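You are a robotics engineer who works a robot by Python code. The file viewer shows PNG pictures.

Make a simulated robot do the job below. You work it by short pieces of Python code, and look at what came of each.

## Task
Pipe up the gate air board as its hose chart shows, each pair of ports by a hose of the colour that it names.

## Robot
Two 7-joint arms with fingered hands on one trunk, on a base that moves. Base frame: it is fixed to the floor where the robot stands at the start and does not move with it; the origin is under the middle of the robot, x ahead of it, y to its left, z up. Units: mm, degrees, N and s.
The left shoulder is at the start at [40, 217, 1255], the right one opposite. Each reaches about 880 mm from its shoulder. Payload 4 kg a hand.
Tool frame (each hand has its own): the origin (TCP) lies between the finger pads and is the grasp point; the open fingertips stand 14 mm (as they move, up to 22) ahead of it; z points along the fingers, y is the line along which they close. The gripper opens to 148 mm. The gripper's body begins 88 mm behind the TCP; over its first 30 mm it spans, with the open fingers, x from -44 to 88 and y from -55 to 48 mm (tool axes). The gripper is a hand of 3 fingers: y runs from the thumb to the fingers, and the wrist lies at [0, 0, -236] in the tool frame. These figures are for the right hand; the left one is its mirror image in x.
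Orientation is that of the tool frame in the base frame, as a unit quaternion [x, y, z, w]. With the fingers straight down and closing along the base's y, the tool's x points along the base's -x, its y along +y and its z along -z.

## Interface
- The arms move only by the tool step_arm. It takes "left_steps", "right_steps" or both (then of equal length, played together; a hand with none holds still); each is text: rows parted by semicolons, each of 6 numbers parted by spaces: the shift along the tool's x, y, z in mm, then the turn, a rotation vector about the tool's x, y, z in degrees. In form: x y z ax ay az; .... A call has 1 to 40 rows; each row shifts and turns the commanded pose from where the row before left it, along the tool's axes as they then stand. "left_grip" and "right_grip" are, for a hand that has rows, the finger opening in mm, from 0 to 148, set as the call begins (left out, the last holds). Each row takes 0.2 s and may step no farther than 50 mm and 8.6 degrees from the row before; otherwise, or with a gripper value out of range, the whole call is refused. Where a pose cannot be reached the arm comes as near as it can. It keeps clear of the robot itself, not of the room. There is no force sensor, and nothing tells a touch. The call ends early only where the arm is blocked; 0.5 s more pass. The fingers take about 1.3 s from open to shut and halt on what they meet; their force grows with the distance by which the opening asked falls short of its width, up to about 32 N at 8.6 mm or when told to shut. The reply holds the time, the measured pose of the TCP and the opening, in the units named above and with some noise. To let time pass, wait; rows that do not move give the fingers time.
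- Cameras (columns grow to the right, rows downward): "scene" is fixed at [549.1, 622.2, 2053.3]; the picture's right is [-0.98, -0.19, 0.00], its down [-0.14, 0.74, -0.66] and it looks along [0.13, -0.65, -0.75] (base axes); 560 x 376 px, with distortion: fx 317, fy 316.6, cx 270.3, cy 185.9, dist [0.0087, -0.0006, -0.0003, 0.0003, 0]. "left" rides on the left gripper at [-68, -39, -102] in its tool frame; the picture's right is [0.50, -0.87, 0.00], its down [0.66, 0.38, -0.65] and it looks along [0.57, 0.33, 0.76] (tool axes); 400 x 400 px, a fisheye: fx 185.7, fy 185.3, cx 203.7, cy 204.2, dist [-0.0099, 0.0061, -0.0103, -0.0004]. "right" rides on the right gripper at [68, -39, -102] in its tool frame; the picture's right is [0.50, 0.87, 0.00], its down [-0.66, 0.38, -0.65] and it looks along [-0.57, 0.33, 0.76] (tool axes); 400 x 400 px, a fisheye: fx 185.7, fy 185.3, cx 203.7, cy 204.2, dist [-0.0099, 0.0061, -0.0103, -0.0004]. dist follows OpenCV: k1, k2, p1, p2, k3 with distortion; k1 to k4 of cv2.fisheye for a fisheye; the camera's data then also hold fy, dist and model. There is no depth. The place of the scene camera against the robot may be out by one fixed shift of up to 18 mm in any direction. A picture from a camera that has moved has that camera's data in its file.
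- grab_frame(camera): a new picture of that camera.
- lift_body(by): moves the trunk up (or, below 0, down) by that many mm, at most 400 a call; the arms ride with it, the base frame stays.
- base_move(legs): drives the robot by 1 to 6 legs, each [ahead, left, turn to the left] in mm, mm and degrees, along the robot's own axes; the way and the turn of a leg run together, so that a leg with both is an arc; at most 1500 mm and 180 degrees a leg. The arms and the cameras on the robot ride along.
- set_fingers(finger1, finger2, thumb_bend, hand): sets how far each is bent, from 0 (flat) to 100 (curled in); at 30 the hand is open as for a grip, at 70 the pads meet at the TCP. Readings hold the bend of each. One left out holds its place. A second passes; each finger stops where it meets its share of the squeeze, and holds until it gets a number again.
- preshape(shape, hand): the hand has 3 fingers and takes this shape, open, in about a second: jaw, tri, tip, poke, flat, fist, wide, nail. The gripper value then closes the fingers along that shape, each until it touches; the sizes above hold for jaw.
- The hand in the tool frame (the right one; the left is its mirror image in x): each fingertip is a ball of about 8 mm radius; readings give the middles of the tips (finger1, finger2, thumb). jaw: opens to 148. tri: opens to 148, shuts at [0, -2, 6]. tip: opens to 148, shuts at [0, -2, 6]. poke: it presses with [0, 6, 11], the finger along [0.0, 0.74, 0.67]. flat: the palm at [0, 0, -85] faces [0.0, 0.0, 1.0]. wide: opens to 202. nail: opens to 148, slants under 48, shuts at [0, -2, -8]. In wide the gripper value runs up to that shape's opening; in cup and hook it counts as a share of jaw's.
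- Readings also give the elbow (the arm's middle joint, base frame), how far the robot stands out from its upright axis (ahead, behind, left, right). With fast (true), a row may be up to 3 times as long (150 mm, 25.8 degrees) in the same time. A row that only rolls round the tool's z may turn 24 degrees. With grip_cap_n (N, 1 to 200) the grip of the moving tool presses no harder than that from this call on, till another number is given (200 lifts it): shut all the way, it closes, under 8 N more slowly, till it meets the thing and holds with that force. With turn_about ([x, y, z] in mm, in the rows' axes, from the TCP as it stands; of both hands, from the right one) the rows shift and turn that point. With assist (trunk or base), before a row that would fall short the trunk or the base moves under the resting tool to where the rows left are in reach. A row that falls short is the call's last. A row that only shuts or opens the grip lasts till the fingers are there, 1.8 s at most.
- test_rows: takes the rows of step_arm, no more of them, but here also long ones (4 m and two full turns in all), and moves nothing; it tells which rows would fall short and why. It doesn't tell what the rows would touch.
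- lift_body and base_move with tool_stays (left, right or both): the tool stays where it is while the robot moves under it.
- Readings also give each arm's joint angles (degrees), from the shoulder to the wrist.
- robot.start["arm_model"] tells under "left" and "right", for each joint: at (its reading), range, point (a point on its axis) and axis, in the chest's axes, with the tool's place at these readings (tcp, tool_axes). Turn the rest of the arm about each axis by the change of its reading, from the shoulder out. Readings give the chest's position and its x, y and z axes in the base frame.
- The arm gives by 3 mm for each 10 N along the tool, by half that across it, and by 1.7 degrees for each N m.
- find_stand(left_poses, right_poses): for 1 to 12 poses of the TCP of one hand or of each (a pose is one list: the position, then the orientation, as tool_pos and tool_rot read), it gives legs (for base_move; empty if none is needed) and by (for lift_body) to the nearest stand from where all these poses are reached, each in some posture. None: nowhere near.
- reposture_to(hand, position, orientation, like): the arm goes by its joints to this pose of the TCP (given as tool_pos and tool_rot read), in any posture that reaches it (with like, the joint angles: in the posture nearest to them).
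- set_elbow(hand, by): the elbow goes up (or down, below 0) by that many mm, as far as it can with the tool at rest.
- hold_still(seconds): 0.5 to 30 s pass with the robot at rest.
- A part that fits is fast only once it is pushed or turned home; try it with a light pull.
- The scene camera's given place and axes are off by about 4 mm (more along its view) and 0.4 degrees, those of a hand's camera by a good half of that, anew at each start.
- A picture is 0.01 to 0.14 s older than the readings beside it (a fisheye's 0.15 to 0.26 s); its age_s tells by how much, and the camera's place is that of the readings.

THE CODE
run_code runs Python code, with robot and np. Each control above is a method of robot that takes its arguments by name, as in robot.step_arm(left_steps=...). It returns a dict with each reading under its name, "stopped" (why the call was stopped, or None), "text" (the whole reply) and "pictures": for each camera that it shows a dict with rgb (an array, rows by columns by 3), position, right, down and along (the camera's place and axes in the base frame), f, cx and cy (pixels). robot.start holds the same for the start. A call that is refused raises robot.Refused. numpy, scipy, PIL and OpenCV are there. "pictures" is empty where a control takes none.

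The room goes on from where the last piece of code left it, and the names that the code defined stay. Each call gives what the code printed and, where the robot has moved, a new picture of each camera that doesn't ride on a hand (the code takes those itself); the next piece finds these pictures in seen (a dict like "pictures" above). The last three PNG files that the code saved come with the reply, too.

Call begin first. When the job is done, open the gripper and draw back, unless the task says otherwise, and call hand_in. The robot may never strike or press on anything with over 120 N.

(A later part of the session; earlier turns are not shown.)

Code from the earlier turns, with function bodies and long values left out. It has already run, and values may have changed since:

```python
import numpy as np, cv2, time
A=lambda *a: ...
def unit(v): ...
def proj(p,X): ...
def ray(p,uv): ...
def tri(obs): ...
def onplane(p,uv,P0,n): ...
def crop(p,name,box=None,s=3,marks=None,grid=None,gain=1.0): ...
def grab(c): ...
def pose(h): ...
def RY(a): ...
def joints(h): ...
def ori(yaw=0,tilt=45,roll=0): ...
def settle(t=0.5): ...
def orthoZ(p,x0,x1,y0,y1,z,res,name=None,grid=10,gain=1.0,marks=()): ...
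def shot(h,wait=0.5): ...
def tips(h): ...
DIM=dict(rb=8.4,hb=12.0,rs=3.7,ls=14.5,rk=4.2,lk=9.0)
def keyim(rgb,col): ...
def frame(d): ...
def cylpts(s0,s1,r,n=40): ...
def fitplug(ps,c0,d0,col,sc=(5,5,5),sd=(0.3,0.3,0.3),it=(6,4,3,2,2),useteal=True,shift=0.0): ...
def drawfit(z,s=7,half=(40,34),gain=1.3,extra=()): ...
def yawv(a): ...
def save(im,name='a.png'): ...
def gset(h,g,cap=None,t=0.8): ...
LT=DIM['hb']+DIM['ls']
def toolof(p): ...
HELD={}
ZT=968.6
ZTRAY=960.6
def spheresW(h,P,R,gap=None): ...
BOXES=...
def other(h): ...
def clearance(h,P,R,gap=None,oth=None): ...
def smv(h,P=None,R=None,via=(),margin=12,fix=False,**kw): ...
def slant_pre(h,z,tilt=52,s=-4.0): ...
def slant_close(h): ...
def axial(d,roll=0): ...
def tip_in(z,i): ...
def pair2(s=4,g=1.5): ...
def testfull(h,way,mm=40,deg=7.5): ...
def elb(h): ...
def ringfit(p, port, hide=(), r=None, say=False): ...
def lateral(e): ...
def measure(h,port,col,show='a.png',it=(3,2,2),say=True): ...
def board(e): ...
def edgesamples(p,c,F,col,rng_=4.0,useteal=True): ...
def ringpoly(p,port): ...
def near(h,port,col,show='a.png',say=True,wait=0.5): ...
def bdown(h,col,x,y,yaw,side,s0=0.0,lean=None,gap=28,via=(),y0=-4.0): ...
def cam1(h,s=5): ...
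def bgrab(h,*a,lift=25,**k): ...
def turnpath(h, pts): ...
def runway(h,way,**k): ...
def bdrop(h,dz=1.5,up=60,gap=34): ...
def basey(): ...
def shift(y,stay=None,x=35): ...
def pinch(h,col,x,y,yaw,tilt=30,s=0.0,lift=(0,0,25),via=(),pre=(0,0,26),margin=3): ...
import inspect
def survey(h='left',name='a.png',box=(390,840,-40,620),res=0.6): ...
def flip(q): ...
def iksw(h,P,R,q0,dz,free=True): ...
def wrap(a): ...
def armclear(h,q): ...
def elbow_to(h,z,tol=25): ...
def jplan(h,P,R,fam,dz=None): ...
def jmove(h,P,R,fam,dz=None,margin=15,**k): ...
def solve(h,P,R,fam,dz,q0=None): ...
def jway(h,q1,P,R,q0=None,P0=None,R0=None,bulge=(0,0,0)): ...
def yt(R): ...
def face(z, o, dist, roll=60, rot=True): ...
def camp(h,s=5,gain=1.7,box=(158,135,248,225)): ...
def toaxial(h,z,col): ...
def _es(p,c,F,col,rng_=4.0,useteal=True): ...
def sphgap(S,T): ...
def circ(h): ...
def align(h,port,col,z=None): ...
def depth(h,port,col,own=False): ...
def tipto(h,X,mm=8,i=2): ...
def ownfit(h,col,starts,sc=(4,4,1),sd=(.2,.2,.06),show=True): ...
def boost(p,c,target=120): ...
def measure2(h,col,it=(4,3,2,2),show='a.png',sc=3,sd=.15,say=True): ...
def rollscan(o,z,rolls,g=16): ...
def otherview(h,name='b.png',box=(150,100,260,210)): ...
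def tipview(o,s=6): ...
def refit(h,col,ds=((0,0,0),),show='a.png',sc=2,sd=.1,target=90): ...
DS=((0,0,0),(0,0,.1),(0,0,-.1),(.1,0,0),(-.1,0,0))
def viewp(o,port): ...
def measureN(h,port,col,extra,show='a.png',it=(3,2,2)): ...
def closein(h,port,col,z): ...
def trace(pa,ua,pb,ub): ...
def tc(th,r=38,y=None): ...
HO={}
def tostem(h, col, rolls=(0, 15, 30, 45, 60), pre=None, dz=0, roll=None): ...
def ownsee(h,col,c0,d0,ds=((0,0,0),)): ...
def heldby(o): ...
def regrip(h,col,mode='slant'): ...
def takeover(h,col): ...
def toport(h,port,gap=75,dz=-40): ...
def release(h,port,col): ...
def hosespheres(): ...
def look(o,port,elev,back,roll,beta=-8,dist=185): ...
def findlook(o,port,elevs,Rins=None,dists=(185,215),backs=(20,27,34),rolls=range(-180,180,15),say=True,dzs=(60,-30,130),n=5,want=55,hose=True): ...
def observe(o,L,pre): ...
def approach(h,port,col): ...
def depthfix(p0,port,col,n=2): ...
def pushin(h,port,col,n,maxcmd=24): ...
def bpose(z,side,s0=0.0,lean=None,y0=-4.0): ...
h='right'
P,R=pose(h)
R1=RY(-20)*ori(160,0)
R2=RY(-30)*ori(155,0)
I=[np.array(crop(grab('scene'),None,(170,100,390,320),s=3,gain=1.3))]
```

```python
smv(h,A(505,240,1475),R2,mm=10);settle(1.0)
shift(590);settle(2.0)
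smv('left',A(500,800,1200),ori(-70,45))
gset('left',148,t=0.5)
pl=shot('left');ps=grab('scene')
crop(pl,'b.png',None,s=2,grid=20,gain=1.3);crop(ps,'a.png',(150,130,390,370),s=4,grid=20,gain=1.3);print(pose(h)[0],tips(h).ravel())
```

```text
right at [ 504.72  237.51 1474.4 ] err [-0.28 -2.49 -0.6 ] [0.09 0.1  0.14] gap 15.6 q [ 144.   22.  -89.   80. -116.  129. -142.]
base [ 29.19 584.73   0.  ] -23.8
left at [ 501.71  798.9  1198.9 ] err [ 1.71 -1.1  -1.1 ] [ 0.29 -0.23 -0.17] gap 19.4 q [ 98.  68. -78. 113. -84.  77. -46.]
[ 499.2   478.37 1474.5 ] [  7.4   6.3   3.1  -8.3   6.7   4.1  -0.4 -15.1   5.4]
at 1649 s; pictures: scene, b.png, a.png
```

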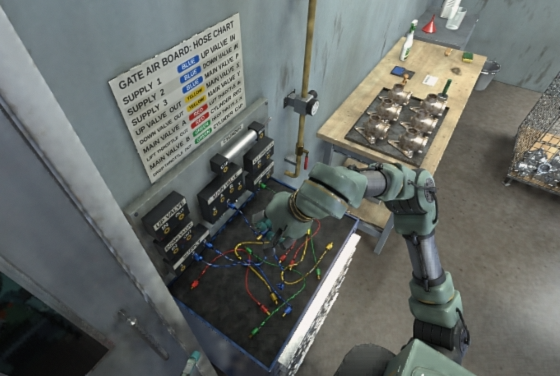

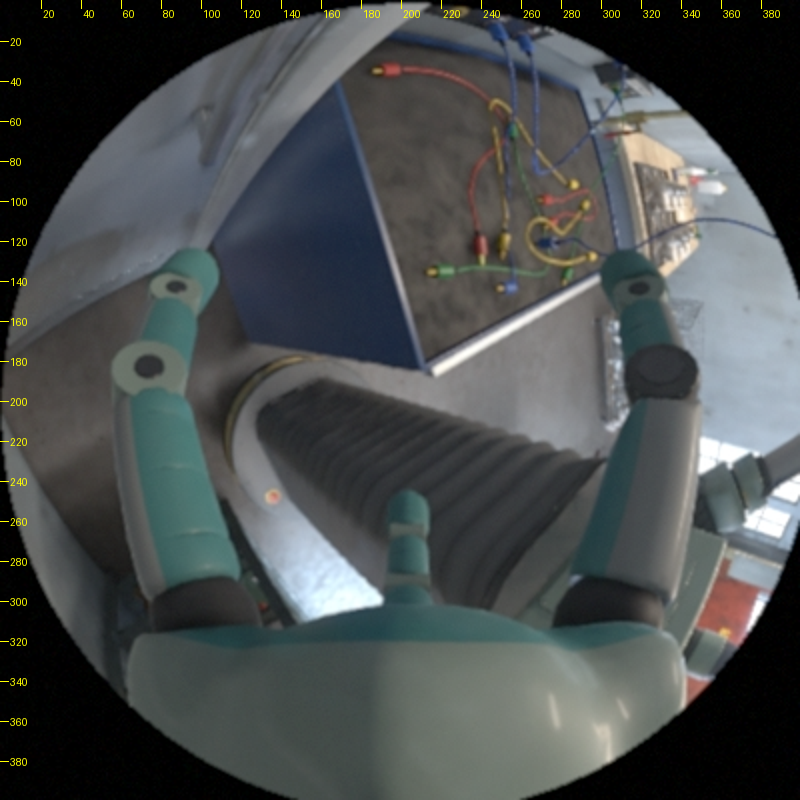

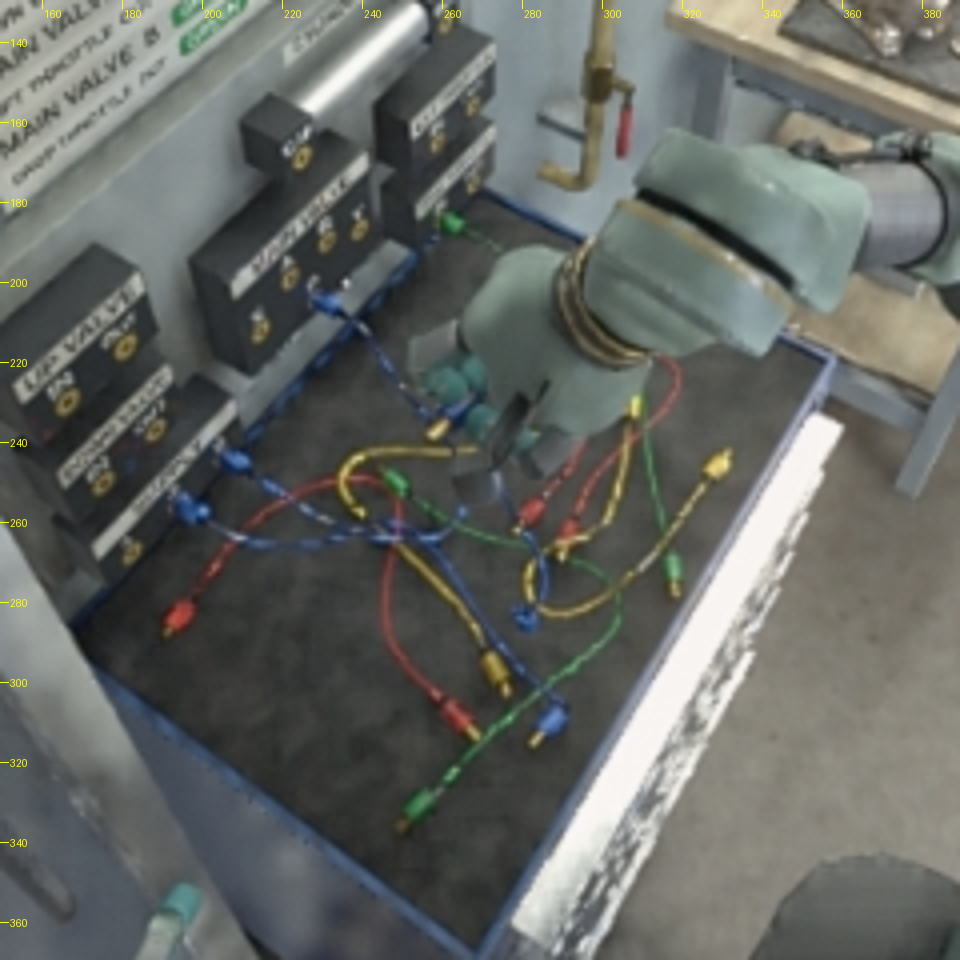

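```python
X,e=tri([(pl,(273,121)),(ps,(281,284))]);print(X,e)
X2=onplane(pl,(273,121),(0,440,0),A(0,1,0));print(X2)
off=(X+A(12,3,0))-pose(h)[0];print(off)
P=A(455,560,0)-off;P[2]=1475
smv(h,P,R2,mm=8);settle(1.5)
pl=shot('left');ps=grab('scene')
a=crop(pl,None,(180,40,340,200),s=4,grid=20,gain=1.3);b=crop(ps,None,(200,210,360,370),s=4,grid=20,gain=1.3);save(np.hstack([np.array(a),np.array(b)]))
```

```text
[ 496.34  383.1  1010.14] [2.6, 2.3]
[ 508.9   440.   1047.51]
[   9.14  -92.27 -464.36]
right at [ 445.84  651.81 1473.3 ] err [-0.02 -0.46 -1.7 ] [-0.06  0.1   0.1 ] gap 16.2 q [ 146.   -1.  -84.   68. -114.  130. -130.]
at 1660 s; pictures: scene, a.png
```

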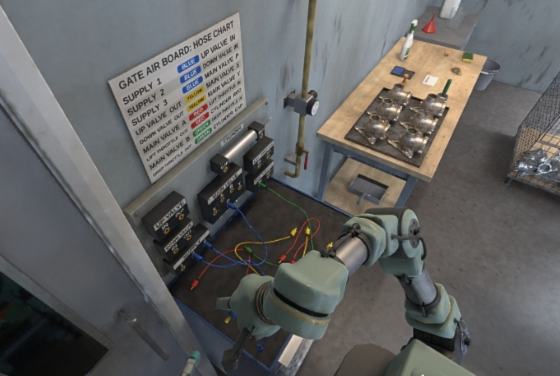

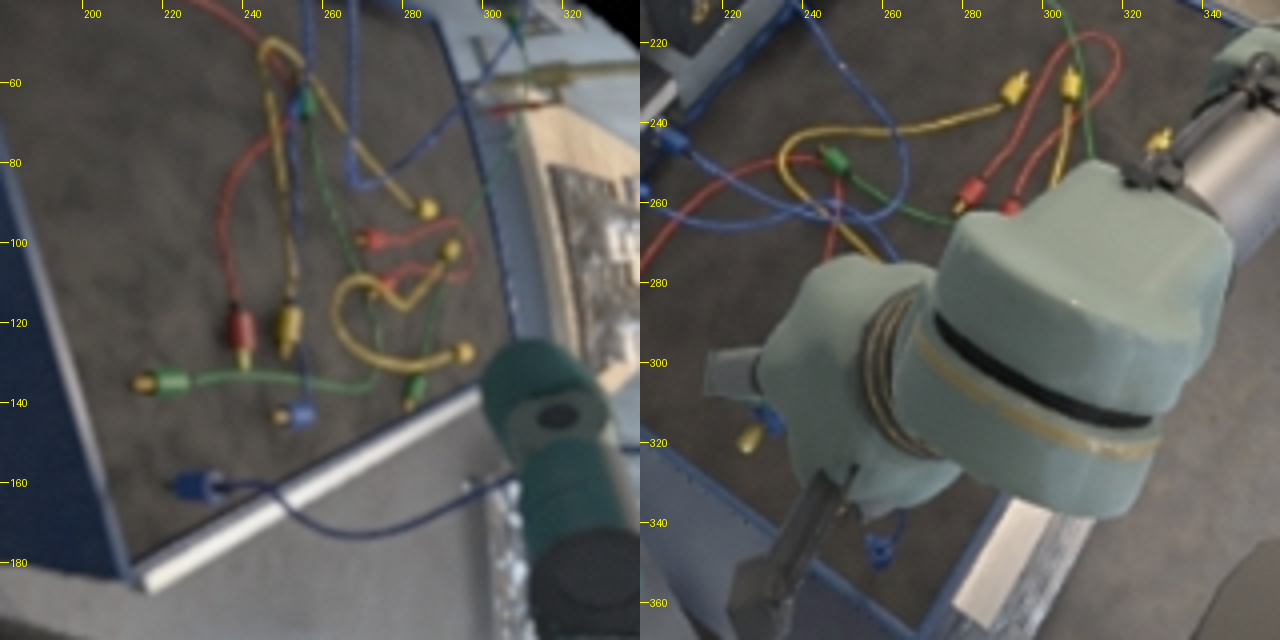

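```python
X,e=tri([(pl,(229,161)),(ps,(259,347))]);print(X,e)
X=X+A(12,3,0);P0=pose(h)[0];dxy=A(458,555,0)-X;dxy[2]=0;print(dxy)
dz=X[2]-975
smv(h,P0+dxy+A(0,0,-dz+5),R2,mm=8);settle(1)
I=[np.array(crop(shot('left'),None,(170,60,330,220),s=3,gain=1.3))]
smv(h,P0+dxy+A(15,-70,-dz-60),R2,mm=8)
I.append(np.array(crop(shot('left'),None,(170,60,330,220),s=3,gain=1.3)))
R3=RY(-10)*ori(162,0)
smv(h,A(520,490,1230),R3,mm=12)
I.append(np.array(crop(shot('left'),None,(170,60,330,220),s=3,gain=1.3)));save(np.hstack(I))
```

```text
[ 440.51  585.83 1001.49] [2.0, 1.7]
[  5.49 -33.83   0.  ]
right at [ 452.23  618.52 1453.9 ] err [0.75 0.37 2.29] [ 0.2  -0.26 -0.27] gap 15.7 q [ 143.    6.  -83.   78. -115.  128. -125.]
right at [ 465.56  547.61 1388.  ] err [-0.91 -0.54  1.39] [-0.2   0.02 -0.31] gap 0.2 q [ 135.   18.  -82.   98. -118.  125. -116.]
right at [ 519.63  490.33 1228.7 ] err [-0.37  0.33 -1.3 ] [ 0.29 -0.06  0.18] gap 0.2 q [ 116.   26.  -88.   98. -114.  118. -129.]
at 1671 s; pictures: scene, a.png
```

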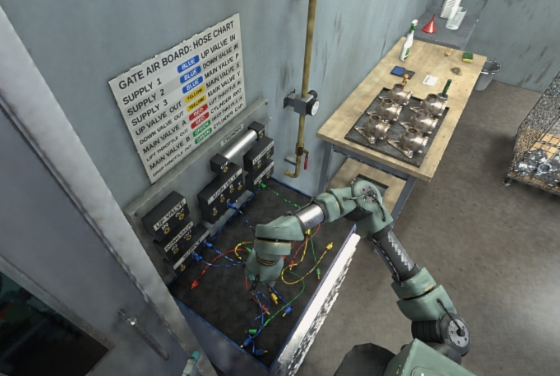

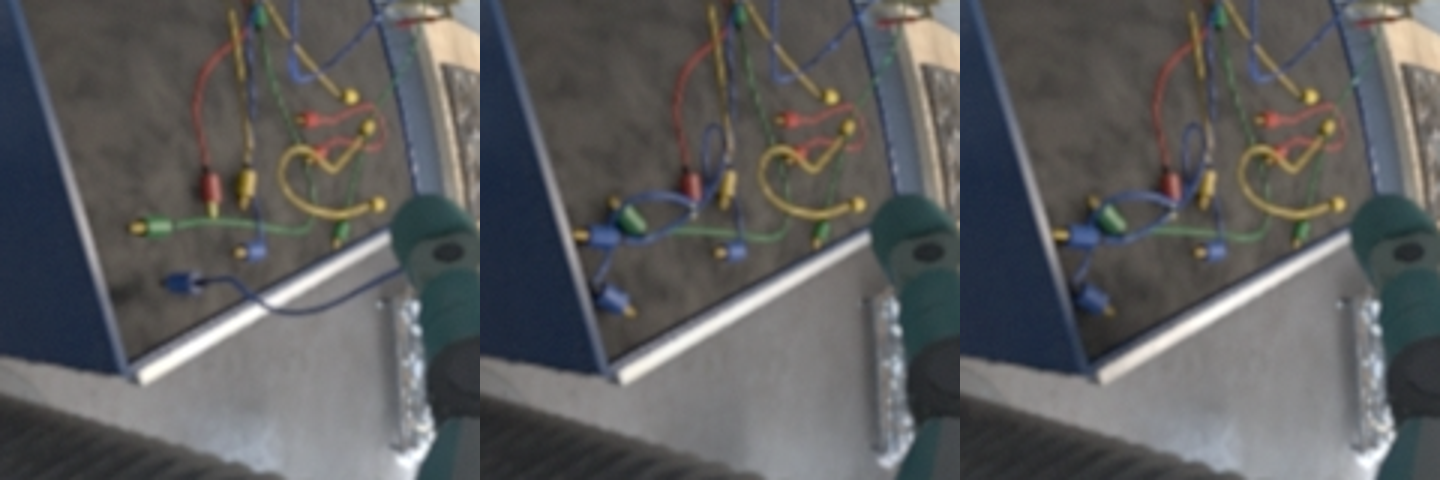

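```python
gset('right',148,t=0.5)
smv('right',A(500,520,1090),ori(60,10))
p1=shot('right');orthoZ(p1,390,680,340,640,966,0.3,'a.png',20,1.4);crop(p1,'b.png',None,s=2,gain=1.3)
```

```text
right at [ 502.89  522.64 1090.1 ] err [2.89 2.64 0.1 ] [-0.21  0.23  0.23] gap 147.9 q [  87.   26.  -71.  108. -133.  121.  -21.]
at 1677 s; pictures: scene, a.png, b.png
```

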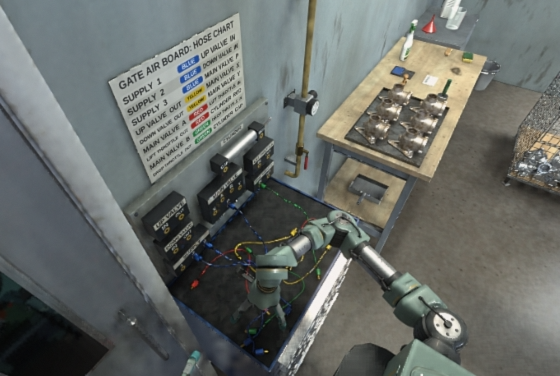

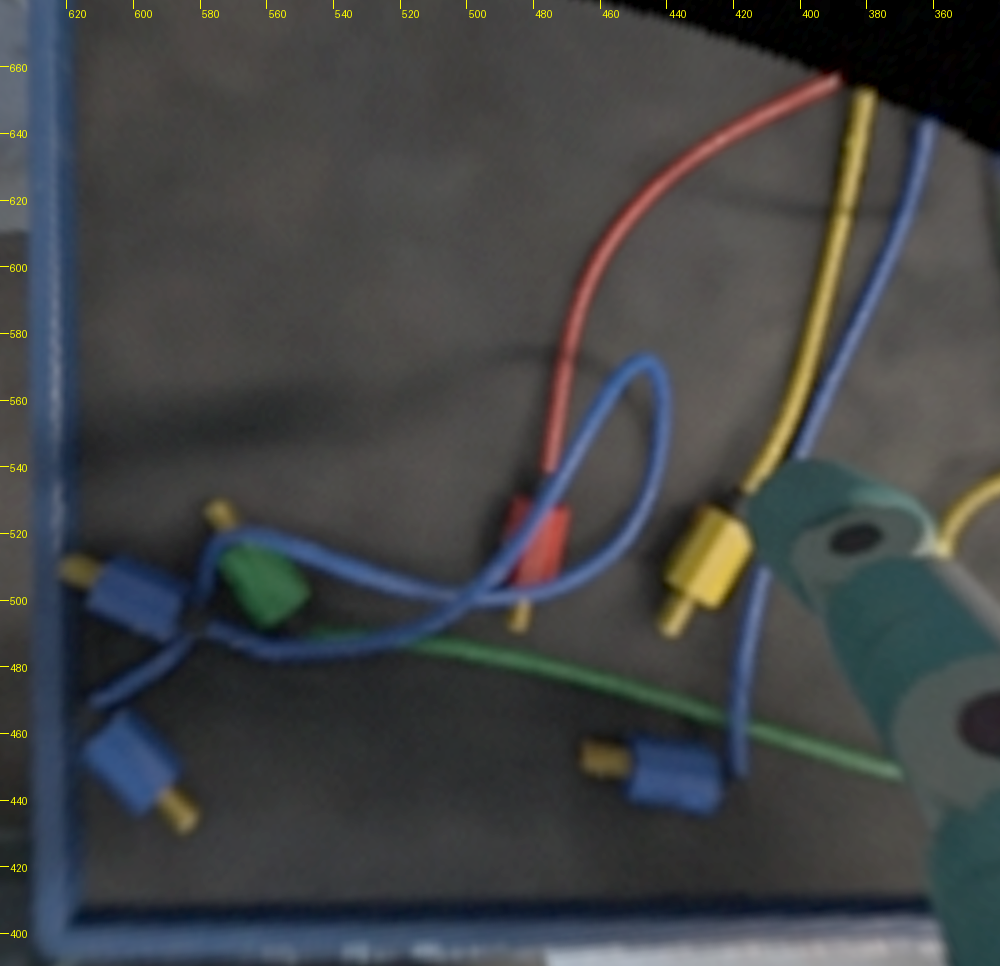

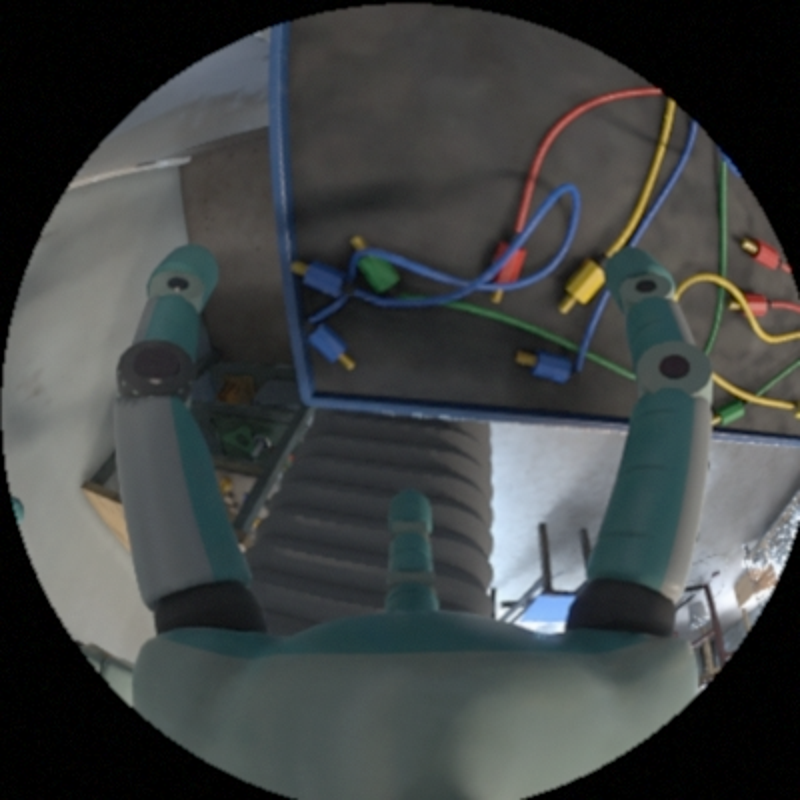

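```python
BOXES['rimL']=((395,614,0),(840,630,ZTRAY+12));BOXES['tray']=((395,-45,0),(840,630,ZTRAY))
zz=fitplug([p1],(500,597,ZT+1),yawv(68),'blue',sc=(6,6,1.5),sd=(.2,.2,.1));print(zz['c'],zz['d'],zz['n'],zz['rms'])
h='right';gset(h,44,cap=12,t=0.5)
P,R=slant_pre(h,dict(c=A(500,597,ZT),d=yawv(68)),50,-0.5)
print(clearance(h,P,R,21),solve(h,P,R,1,-60,joints(h)),solve(h,P,R,1,-110,joints(h)))
smv(h,A(495,570,1060),R);elbow_to(h,1170);print(joints(h))
```

```text
[501.79 594.54 970.81] [ 0.34  0.93 -0.13] [(40, 15)] 0.30252148772164905
{'tray': np.float64(-1.6612816110770154), 'rimF': np.float64(23.776988566787814), 'rimR': np.float64(433.66357857083176), 'rimL': np.float64(4.556321734208382), 'wall': np.float64(257.9466740775838), 'blocksR': np.float64(391.1860818338346), 'main': np.float64(249.27700082206724), 'blocksL': np.float64(212.94709084803492), 'cyl': np.float64(365.307375600712), 'door': np.float64(195.93990953070286), 'handle': np.float64(223.28009952080762), 'other': np.float64(225.41517984489107)} (array([  79.77,   38.29, -100.97,  118.72, -136.11,   36.51,   18.02]), np.float64(25.279262518240188), array([ 366.74,  164.92, 1192.19])) (array([  68.36,   38.82,  -85.82,  118.72, -134.39,   47.54,    4.14]), np.float64(25.27816178898148), array([ 350.35,  162.58, 1142.19]))
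right at [ 495.25  568.67 1058.7 ] err [ 0.25 -1.33 -1.3 ] [-0.03 -0.33  0.12] gap 42.8 q [  52.   35.  -48.  125. -136.   84.  -20.]
[  70.4   43.2  -73.3  125.1 -126.5   60.    -3.2]
at 1683 s; pictures: scene
```

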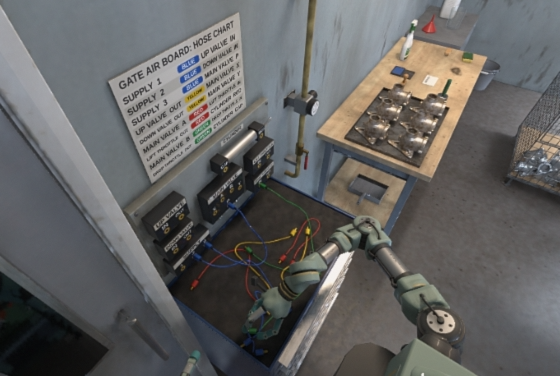

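```python
s=inspect.getsource(pinch).replace("z['rms']>0.9","z['rms']>1.2");open('lib13.py','a').write(s);exec(s)
z=pinch(h,'blue',501.5,595,70,tilt=45,s=-1.0,lift=(0,-5,20),pre=(0,0,32))
print(joints(h),elb(h));crop(shot(h),'b.png',(120,100,320,300),s=4,gain=1.4)
```

```text
right at [ 499.43  596.39 1012.  ] err [-2.09  1.33  0.95] [ 0.06  0.12 -0.23] gap 42.8 q [  69.   37.  -78.  120. -130.   62.   -5.]
plug [501.12 595.42 968.59] yaw 67.4 [(39, 26)] rms 0.49
down [ 0.08 -1.36  3.2 ] [ 16.2   7.6   6.1 -16.1   9.2   5.7  -0.1 -18.4   5.7]
closed [ 14.9   1.    5.3 -13.4   6.2   4.7   0.4  -9.1   4.7] [68.0, 67.0, 68.0]
held [ 13.9   2.9   5.3 -12.4   7.    6.    0.5  -8.    4.2] [0.97 5.77 8.25] [ 0.   -0.67  0.74]
[  67.5   37.7  -78.7  120.1 -132.8   61.1   -1.7] [ 353.58  166.75 1143.  ]
at 1707 s; pictures: scene, a.png, b.png
```

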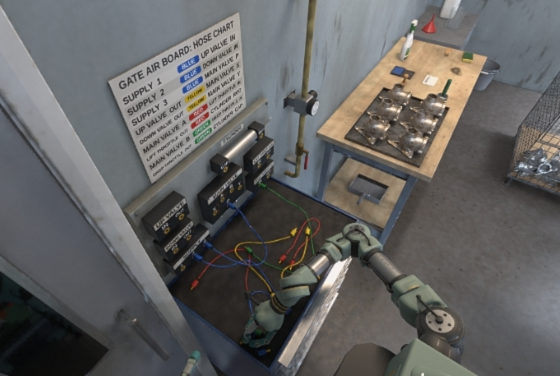

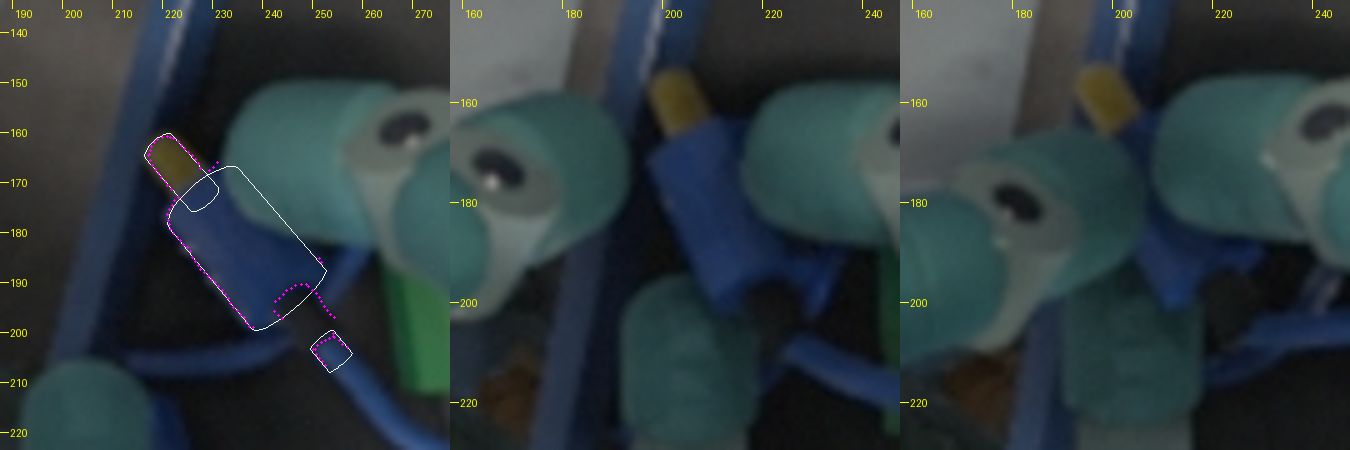

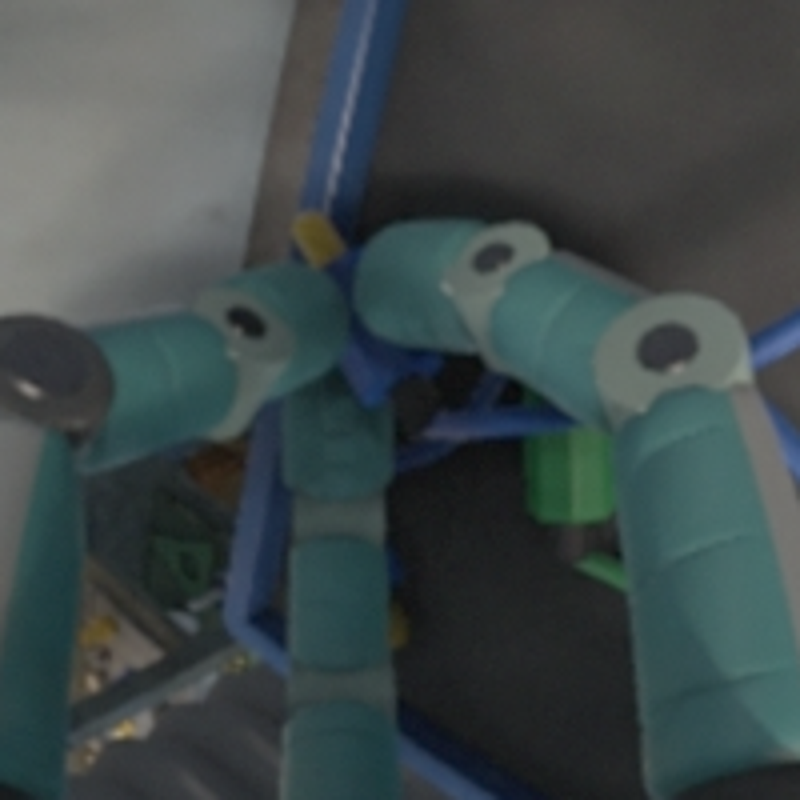

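```python
OPT['nohose']=True
smv(h,A(535,560,1090),ori(92,52),via=[(A(505,580,1030),pose(h)[1])],mm=15,margin=5)
elbow_to(h,1220);print(joints(h),tips(h).ravel())
HELD['c']=A(1,6,13);HELD['d']=unit([0,-0.55,0.83])
gset('left',19,t=0.5)
tostem(h,'blue',pre=A(480,760,1170))
```

```text
right at [ 534.55  556.31 1090.4 ] err [-0.45 -3.69  0.4 ] [ 0.35  0.02 -0.41] gap 2.8 q [ 75.  39. -71. 100. -87.  69. -60.]
[ 81.1  40.5 -80.1  99.4 -79.4  62.2 -60.9] [ 13.9   2.9   5.3 -12.4   7.    6.    0.5  -8.    4.2]
rolls {0: 2.4, 15: 2.7, 30: 4.1, 45: 6.3, 60: 9.0} -> 15
left at [ 481.26  756.89 1169.7 ] err [ 1.26 -3.11 -0.3 ] [ 0.1   0.04 -0.  ] gap 20.0 q [ 96.  67. -81. 122. -88.  68. -33.]
Traceback (most recent call last):
  File "code213", line 6, in <module>
    tostem(h,'blue',pre=A(480,760,1170))
    ~~~~~~^^^^^^^^^^^^^^^^^^^^^^^^^^^^^^
Exception: no solution [  94.64   43.72 -137.57   93.41   23.91   71.24  177.21] -5.209005775198477
at 1715 s; pictures: scene
```

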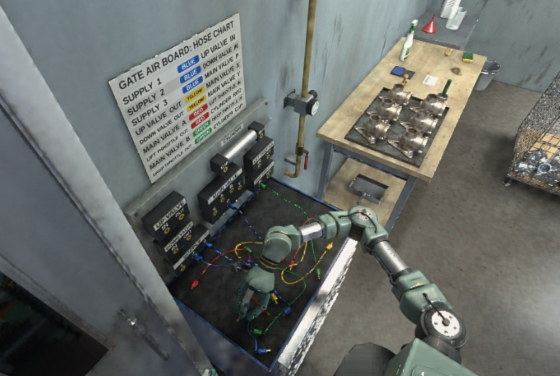

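```python
tostem(h,'blue',dz=-130)
```

```text
rolls {0: 2.4, 15: 2.7, 30: 4.1, 45: 6.3, 60: 9.0} -> 15
q [ 96.  67. -81. 122. -88.  68. -33.] -> [  57.   52.  -76.   93.  -20.   57. -139.] box [ 485.  674. 1079.] [ 517.  750. 1162.] hand clr {} arm clr {}
left at [ 516.48  677.66 1079.2 ] err [-0.95  3.51  0.56] [-0.22  0.31  0.07] gap 20.0 q [  44.   49.  -56.   95.  -38.   60. -125.]
elbow [ 268.21 1060.47 1082.6 ]
left at [ 532.76  637.31 1071.6 ] err [-0.58 -1.95  0.34] [-0.03 -0.15  0.1 ] gap 20.0 q [  48.   44.  -60.   92.  -38.   56. -125.]
c [ 535.86  563.59 1076.04] d [0.18 0.98 0.13] [(13, 32), (17, 0)] rms 0.52 off [ 2.5  -1.55] | held [ 0.71  5.99 13.11] [ 0.2  -0.69  0.69] | tip in other [-6.78 -4.3  50.87]
c [ 534.59  564.53 1073.69] d [0.19 0.97 0.14] [(11, 31), (12, 2)] rms 0.67 off [0.57 1.06] | held [-0.77  7.05 15.61] [ 0.22 -0.7   0.68] | tip in other [ 3.8   4.21 20.36]
c [ 534.05  563.9  1074.15] d [0.27 0.94 0.21] [(8, 31), (13, 6)] rms 0.86 off [-0.23 -1.5 ] | held [-1.18  7.17 14.68] [ 0.29 -0.74  0.61] | tip in other [-3.52 -2.54 13.55]
Traceback (most recent call last):
  File "code214", line 1, in <module>
    tostem(h,'blue',dz=-130)
    ~~~~~~^^^^^^^^^^^^^^^^^^
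Exception: stem not where expected
at 1724 s; pictures: scene, a.png
```

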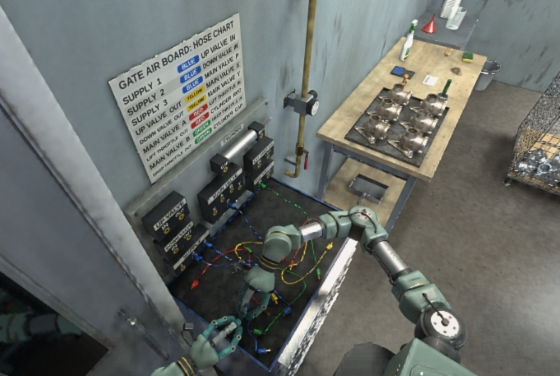

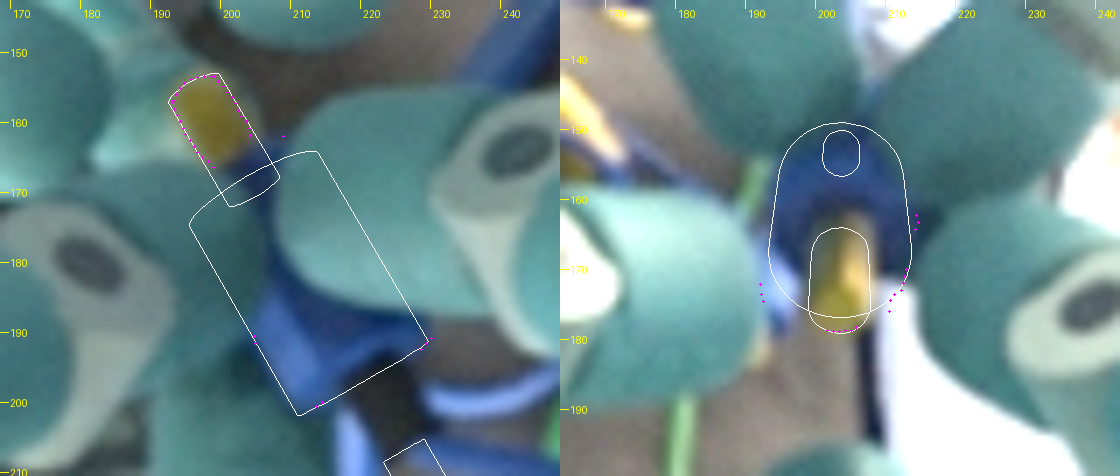

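```python
s=open('lib6.py').read();i=s.index('def fitplug');j=s.index('def drawfit');f=s[i:j]
f=f.replace("def fitplug(","def fitplug2(")
f=f.replace("if s: r.append(((proj(p,c1+A([a[0] for a in s])@F1.T)+oo-A([a[1] for a in s]))*A([a[2] for a in s])).sum(1)/0.6)",
"if s:\n                    e=((proj(p,c1+A([a[0] for a in s])@F1.T)+oo-A([a[1] for a in s]))*A([a[2] for a in s])).sum(1);k=0.5 if rg<4 else 1.2;r.append(np.sign(e)*k*np.sqrt(np.log1p((e/k)**2))/0.8)")
f=f.replace(",loss='soft_l1',f_scale=0.7 if rg<4 else 2","").replace("res=z.fun[6:-2*len(ps)]*0.6","res=z.fun[6:-2*len(ps)]*0.8")
f+='''
def refit(h,col,ds=((0,0,0),),show='a.png',sc=2,sd=.1,target=90):
    po=shot(other(h));ph=shot(h,0);P,R=toolof(ph);c=P+R.apply(HELD['c']);d=R.apply(HELD['d']);ps=[boost(ph,c,target),boost(po,c,target)];best=None
    for e in ds:
        d1=unit(d+A(e));z=fitplug2(ps,c+LT*(d-d1)*0.5,d1,col,it=(5,4,3,2,2),sc=(sc,)*3,sd=(sd,)*3,shift=1.5);s=sum(len(k) for k in z['S'])/(0.3+z['rms'])*(1 if np.any(e) else 1.08)
        if best is None or s>best[0]: best=(s,z)
    z=best[1];HELD['c']=R.inv().apply(z['c']-P);HELD['d']=R.inv().apply(z['d']);HELD['tip']=HELD['c']+LT*HELD['d']
    print('d',z['d'],z['n'],'rms %.2f'%z['rms'],'off',z['off'][1],'| held',HELD['c'],HELD['d'],'| tip in other',tip_in(z,1))
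    if show: save(drawfit(z,7,half=(50,45),gain=1.3),show)
    return z
'''
open('lib13.py','a').write(f);exec(f)
HELD['c']=A(1,5.5,13);HELD['d']=unit([0.12,-0.6,0.8])
z=refit(h,'blue',DS,sc=2,sd=.07)
```

```text
d [0.17 0.98 0.09] [(13, 29), (18, 4)] rms 0.44 off [-1.48  1.43] | held [-0.14  6.55 14.21] [ 0.19 -0.67  0.72] | tip in other [-0.28  0.97 11.67]
at 1725 s; pictures: scene, a.png
```

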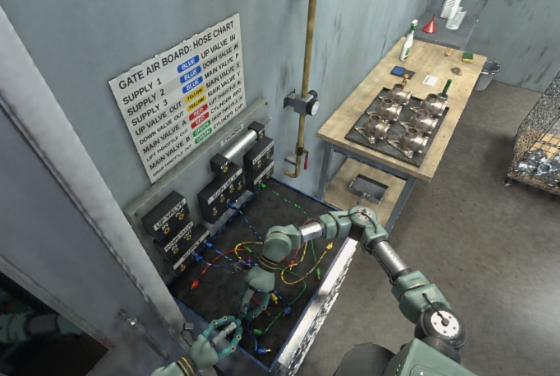

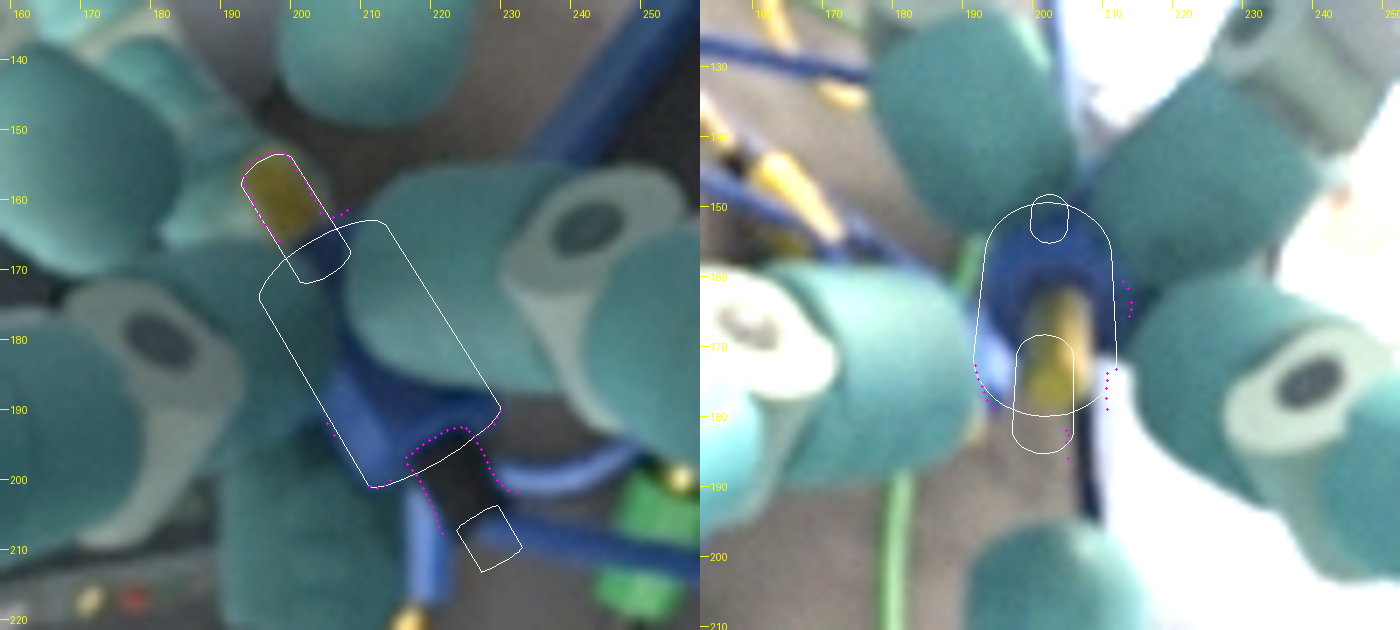

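```python
src='''
def chroma(rgb,col):
    return keyim(rgb,col)/(rgb.astype(np.float32).sum(2)/3+12)
def maskof(p,X,u0,n,S=4):
    m=np.zeros((n*S,n*S),np.uint8);uv=(proj(p,X)-u0+0.5)*S-0.5
    cv2.fillConvexPoly(m,cv2.convexHull(np.round(uv*16).astype(np.int32)),1,shift=4);return m
def stemshift(p,c,d,col,rng=9,S=4):
    F=frame(d);n=48;u0=(proj(p,c+d*(LT-8))[0]-n/2).round();N=n+2*rng;u0=np.clip(u0,rng,400-n-rng)
    x0,y0=(u0-rng).astype(int);rgb=cv2.resize(p['rgb'][y0:y0+N,x0:x0+N],None,fx=S,fy=S,interpolation=cv2.INTER_LINEAR)
    st=maskof(p,c+cylpts(DIM['hb'],LT,DIM['rs'])@F.T,u0,n);bd=maskof(p,c+cylpts(DIM['hb']-5,DIM['hb'],DIM['rb'])@F.T,u0,n);al=maskof(p,c+cylpts(-DIM['hb'],DIM['hb'],DIM['rb'])@F.T,u0,n)
    dil=lambda m:cv2.dilate(m,cv2.getStructuringElement(cv2.MORPH_ELLIPSE,(2*3*S+1,)*2))
    def term(K,m,out):
        T=m/m.sum()-out/max(out.sum(),1);return cv2.matchTemplate(np.clip(K,0,0.6).astype(np.float32),T.astype(np.float32),cv2.TM_CCORR)
    if (p['position']-c)@d<DIM['hb']: st=st&(1-al)
    if col=='yellow':
        m=st|bd;sc=term(chroma(rgb,col),m,dil(m)&(1-m)&(1-al))+term(chroma(rgb,col),st,dil(st)&(1-st)&(1-al))
    else:
        m=bd&(1-st);sc=term(chroma(rgb,'brass'),st,dil(st)&(1-st))+0.25*term(chroma(rgb,col),m,dil(bd)&(1-al)|st)
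    i,j=np.unravel_index(sc.argmax(),sc.shape);return A(j,i)/S-rng,float(sc.max())
def seetip(h,col,show=None):
    # stem tip from a template search in both hand cameras; returns a dict like the fits
    po=shot(other(h));ph=shot(h,0);P,R=toolof(ph);c=P+R.apply(HELD['c']);d=R.apply(HELD['d']);t0=c+LT*d
    s1,q1=stemshift(ph,c,d,col,rng=4);s2,q2=stemshift(po,c,d,col)
    if q1<0.12: s1=s1*0
    u1=proj(ph,t0)[0]+s1;u2=proj(po,t0)[0]+s2;X,er=tri([(ph,u1),(po,u2)])
    r=ray(ph,u1);k=(X-ph['position'])@r;k0=(t0-ph['position'])@r;tip=ph['position']+r*(k0+np.clip(0.5*(k-k0),-2,2))
    off=np.array([[0,0],u2-proj(po,tip)[0]]);z=dict(c=tip-LT*d,d=d,F=frame(d),tip=tip,ps=[boost(ph,c,90),boost(po,c,90)],S=[[],[]],off=off,q=(q1,q2),rms=0)
    print('tip in other',tip_in(z,1),'shifts',s1,s2,'scores %.2f %.2f'%(q1,q2),'off',off[1])
    if show: save(drawfit(z,6,half=(45,42),gain=1.3),show)
    return z
'''
open('lib13.py','a').write(src);exec(src)
HELD['c']=A(0.5,6,13.5);HELD['d']=unit([0.15,-0.64,0.75])
z=seetip(h,'blue','a.png')
```

```text
tip in other [-2.42 -2.05 13.24] shifts [-0.25 -1.25] [ 0.5 -4. ] scores 0.42 0.37 off [ 0.52 -2.07]
at 1725 s; pictures: scene, a.png
```

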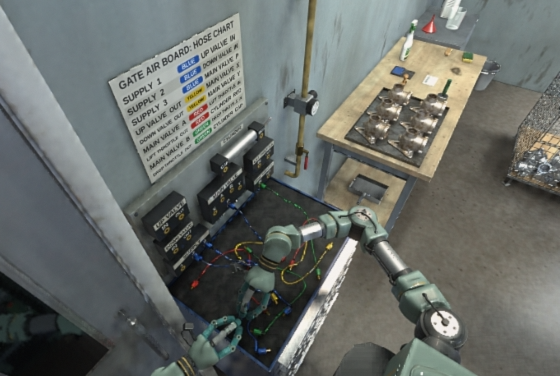

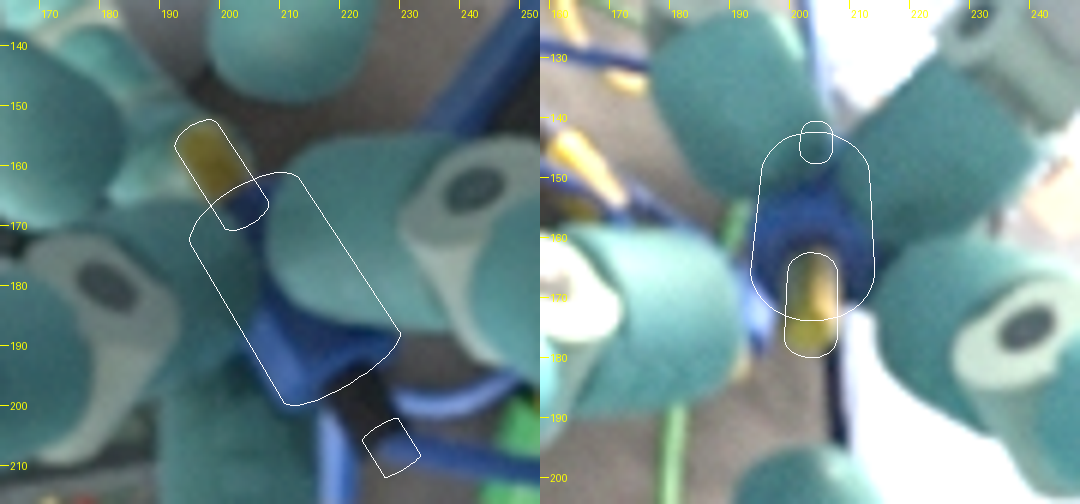

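```python
src='''
def stemclose(h,col,I=None):
    o=other(h);I=I or []
    z=seetip(h,col)
    if np.linalg.norm(tip_in(z,1)-A(0,0,8))>3.5: face(z,o,7,rot=False);z=seetip(h,col)
    t=tip_in(z,1);I.append(drawfit(z,5,half=(40,40),gain=1.3))
    if np.linalg.norm(t-A(0,0,7.5))>4.5 or z['q'][1]<0.1: save(np.hstack(I));raise Exception('stem not where expected')
    Po,Ro=toolof(z['ps'][1]);HO['e']=z['tip']-(Po+Ro.apply(t))
    face(z,o,0.8,rot=False)
    def tv():
        p=shot(o);P,R=toolof(p);return np.array(crop(p,None,(175,145,231,225),s=5,gain=1.7,marks=proj(p,[P,P+R.apply([0,0,14])])))
    I.append(tv())
    gset(o,0,cap=6,t=1.0);gset(o,0,cap=16,t=0.6);I.append(tv())
    print('stem grip',tips(o).ravel(),'radius %.1f'%np.hypot(*(tips(o)[:,:2]-circ(o)).T).mean(),'e',HO['e']);save(np.hstack(I))
def tostem(h,col,rolls=(0,15,30,45,60),pre=None,dz=-130,roll=None):
    o=other(h);sg=1 if o=='left' else -1
    p=shot(h);P,R=toolof(p);c=P+R.apply(HELD['c']);d=R.apply(HELD['d'])
    z=fitplug2([boost(p,c,90)],c,d,col,it=(5,4,3,2,2),sc=(1.5,1.5,1.5),sd=(.05,.05,.05));c,d=z['c'],z['d']
    HELD['c']=R.inv().apply(c-P);HELD['d']=R.inv().apply(d);print('in hand',HELD['c'],HELD['d'],z['n'],'world d',d)
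    S=spheresW(h,P,R);sc=[round(float(sphgap(S,spheresW(o,c+d*(LT+1),axial(-d,sg*r),16))),1) for r in rolls]
    if roll is None: roll=sg*[r for r,s in zip(rolls,sc) if s>=min(max(sc)-1.0,2.0)][0]
    print('rolls',dict(zip(rolls,sc)),'->',roll)
    Rl=axial(-d,roll);gset(o,19,cap=12,t=0.5)
    if pre is not None: smv(o,pre,pose(o)[1])
    jmove(o,c+d*(LT+85)+A(-15,0,10),Rl,1,dz);smv(o,c+d*(LT+45),Rl)
    z=seetip(h,col);face(z,o,22,rot=False)
    z=seetip(h,col);t=tip_in(z,1)
    if np.linalg.norm(t-A(0,0,22))>6 or z['q'][1]<0.1: save(drawfit(z));raise Exception('stem not where expected')
    face(z,o,8,rot=False);stemclose(h,col)
'''
open('lib13.py','a').write(src);exec(src)
stemclose(h,'blue')
```

```text
tip in other [-2.28 -1.78 13.37] shifts [-0.25 -1.  ] [ 0.25 -3.75] scores 0.42 0.36 off [ 0.18 -1.97]
tip in other [-0.25  0.47  6.35] shifts [-0.5  -1.25] [ 2.5 -3. ] scores 0.40 0.35 off [ 2.37 -1.47]
stem grip [-9.9  5.9  5.7  5.8  4.1  4.6  0.1 -6.5  4.6] radius 8.6 e [ 0.8   0.78 -1.65]
at 1733 s; pictures: scene, a.png
```

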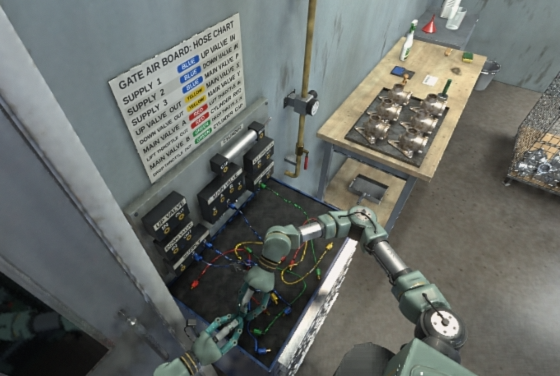

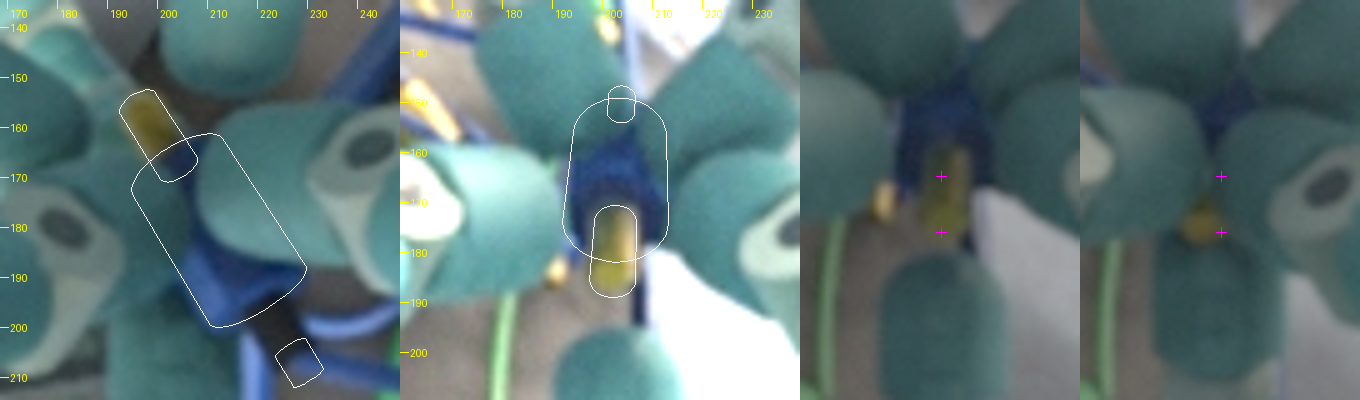

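```python
src='''
def stemclose(h,col,I=None):
    o=other(h);I=I or []
    z=seetip(h,col)
    if np.linalg.norm(tip_in(z,1)-A(0,0,6))>6.5 or z['q'][1]<0.1: save(drawfit(z));raise Exception('stem not where expected')
    for i in range(4):
        face(z,o,0.4,rot=False);z=seetip(h,col);t=tip_in(z,1)
        if np.hypot(*t[:2])<1.6 and -1.0<t[2]<1.6: break
    I.append(drawfit(z,5,half=(40,40),gain=1.3))
    Po,Ro=toolof(z['ps'][1]);HO['e']=z['tip']-(Po+Ro.apply(t))
    def tv():
        p=shot(o);P,R=toolof(p);return np.array(crop(p,None,(175,145,231,225),s=5,gain=1.7,marks=proj(p,[P,P+R.apply([0,0,14])])))
    gset(o,0,cap=6,t=1.0);gset(o,0,cap=16,t=0.6);I.append(tv())
    print('stem grip',tips(o).ravel(),'radius %.1f'%np.hypot(*(tips(o)[:,:2]-circ(o)).T).mean(),'e',HO['e']);save(np.hstack(I))
'''
open('lib13.py','a').write(src);exec(src)
gset('left',19,cap=12,t=0.6)
stemclose(h,'blue')
```

```text
tip in other [ 2.04 -0.41  0.42] shifts [-0.75  1.  ] [ 2.  -1.5] scores 0.35 0.38 off [ 0.57 -0.73]
tip in other [0.69 0.33 0.73] shifts [-0.5   0.75] [ 2.75 -1.5 ] scores 0.37 0.41 off [ 1.69 -0.63]
stem grip [-9.3  5.3  5.5  6.2  5.3  6.5 -0.5 -8.   4.7] radius 8.9 e [ 0.66  0.31 -1.01]
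at 1741 s; pictures: scene, a.png
```

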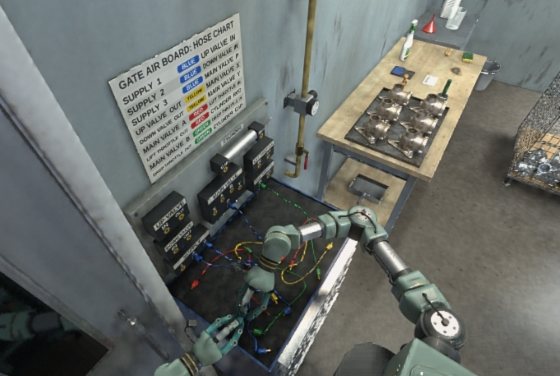

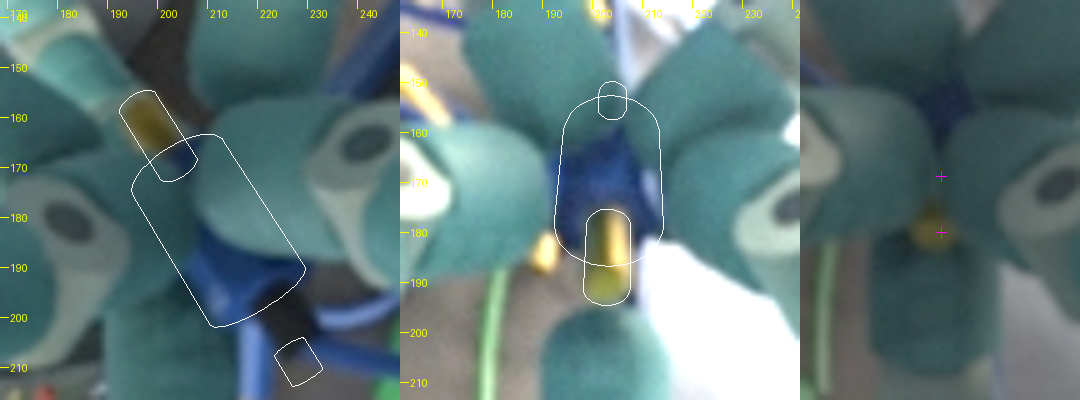

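```python
s=open('lib13.py').read();i=s.index('def ownsee');j=s.index('def heldby');f=s[i:j].replace('fitplug(','fitplug2(').replace('sc=(2,2,2)','sc=(3,3,3)')
open('lib13.py','a').write(f);exec(f)
z=regrip('right','blue','slant');print(joints('right'),elb('right'),tips('left').ravel())
```

```text
own view: plug at [-1.86  6.1  12.5 ] [ 0.22 -0.67  0.71] moved [-3.81  1.17  3.02] size says -1.5 farther [(35, 0)] rms 0.42
right at [ 530.43  553.99 1083.9 ] err [-0.21  1.44  0.26] [-0.33 -0.12 -0.47] gap 22.8 q [ 64.  45. -68. 104. -68.  47. -69.]
right at [ 529.32  548.72 1075.6 ] err [ 0.62 -0.68 -0.19] [-0.02  0.02 -0.1 ] gap 34.9 q [ 38.  41. -48. 102. -49.  42. -95.]
own view: plug at [ 0.75 -1.69 16.19] [0.07 0.06 1.  ] moved [1.02 0.48 0.82] size says 0.6 farther [(28, 0)] rms 0.22
own view: plug at [ 0.15 -0.88  9.64] [0.05 0.02 1.  ] moved [-0.28 -0.02  0.26] size says 2.6 farther [(36, 0)] rms 0.25
[ 38.7  41.5 -50.3 104.1 -50.2  36.  -90.1] [ 263.78  141.91 1038.9 ] [-8.1  5.3  6.1  6.7  3.7  6.5 -0.2 -9.3  4.4]
at 1751 s; pictures: scene, a.png
```

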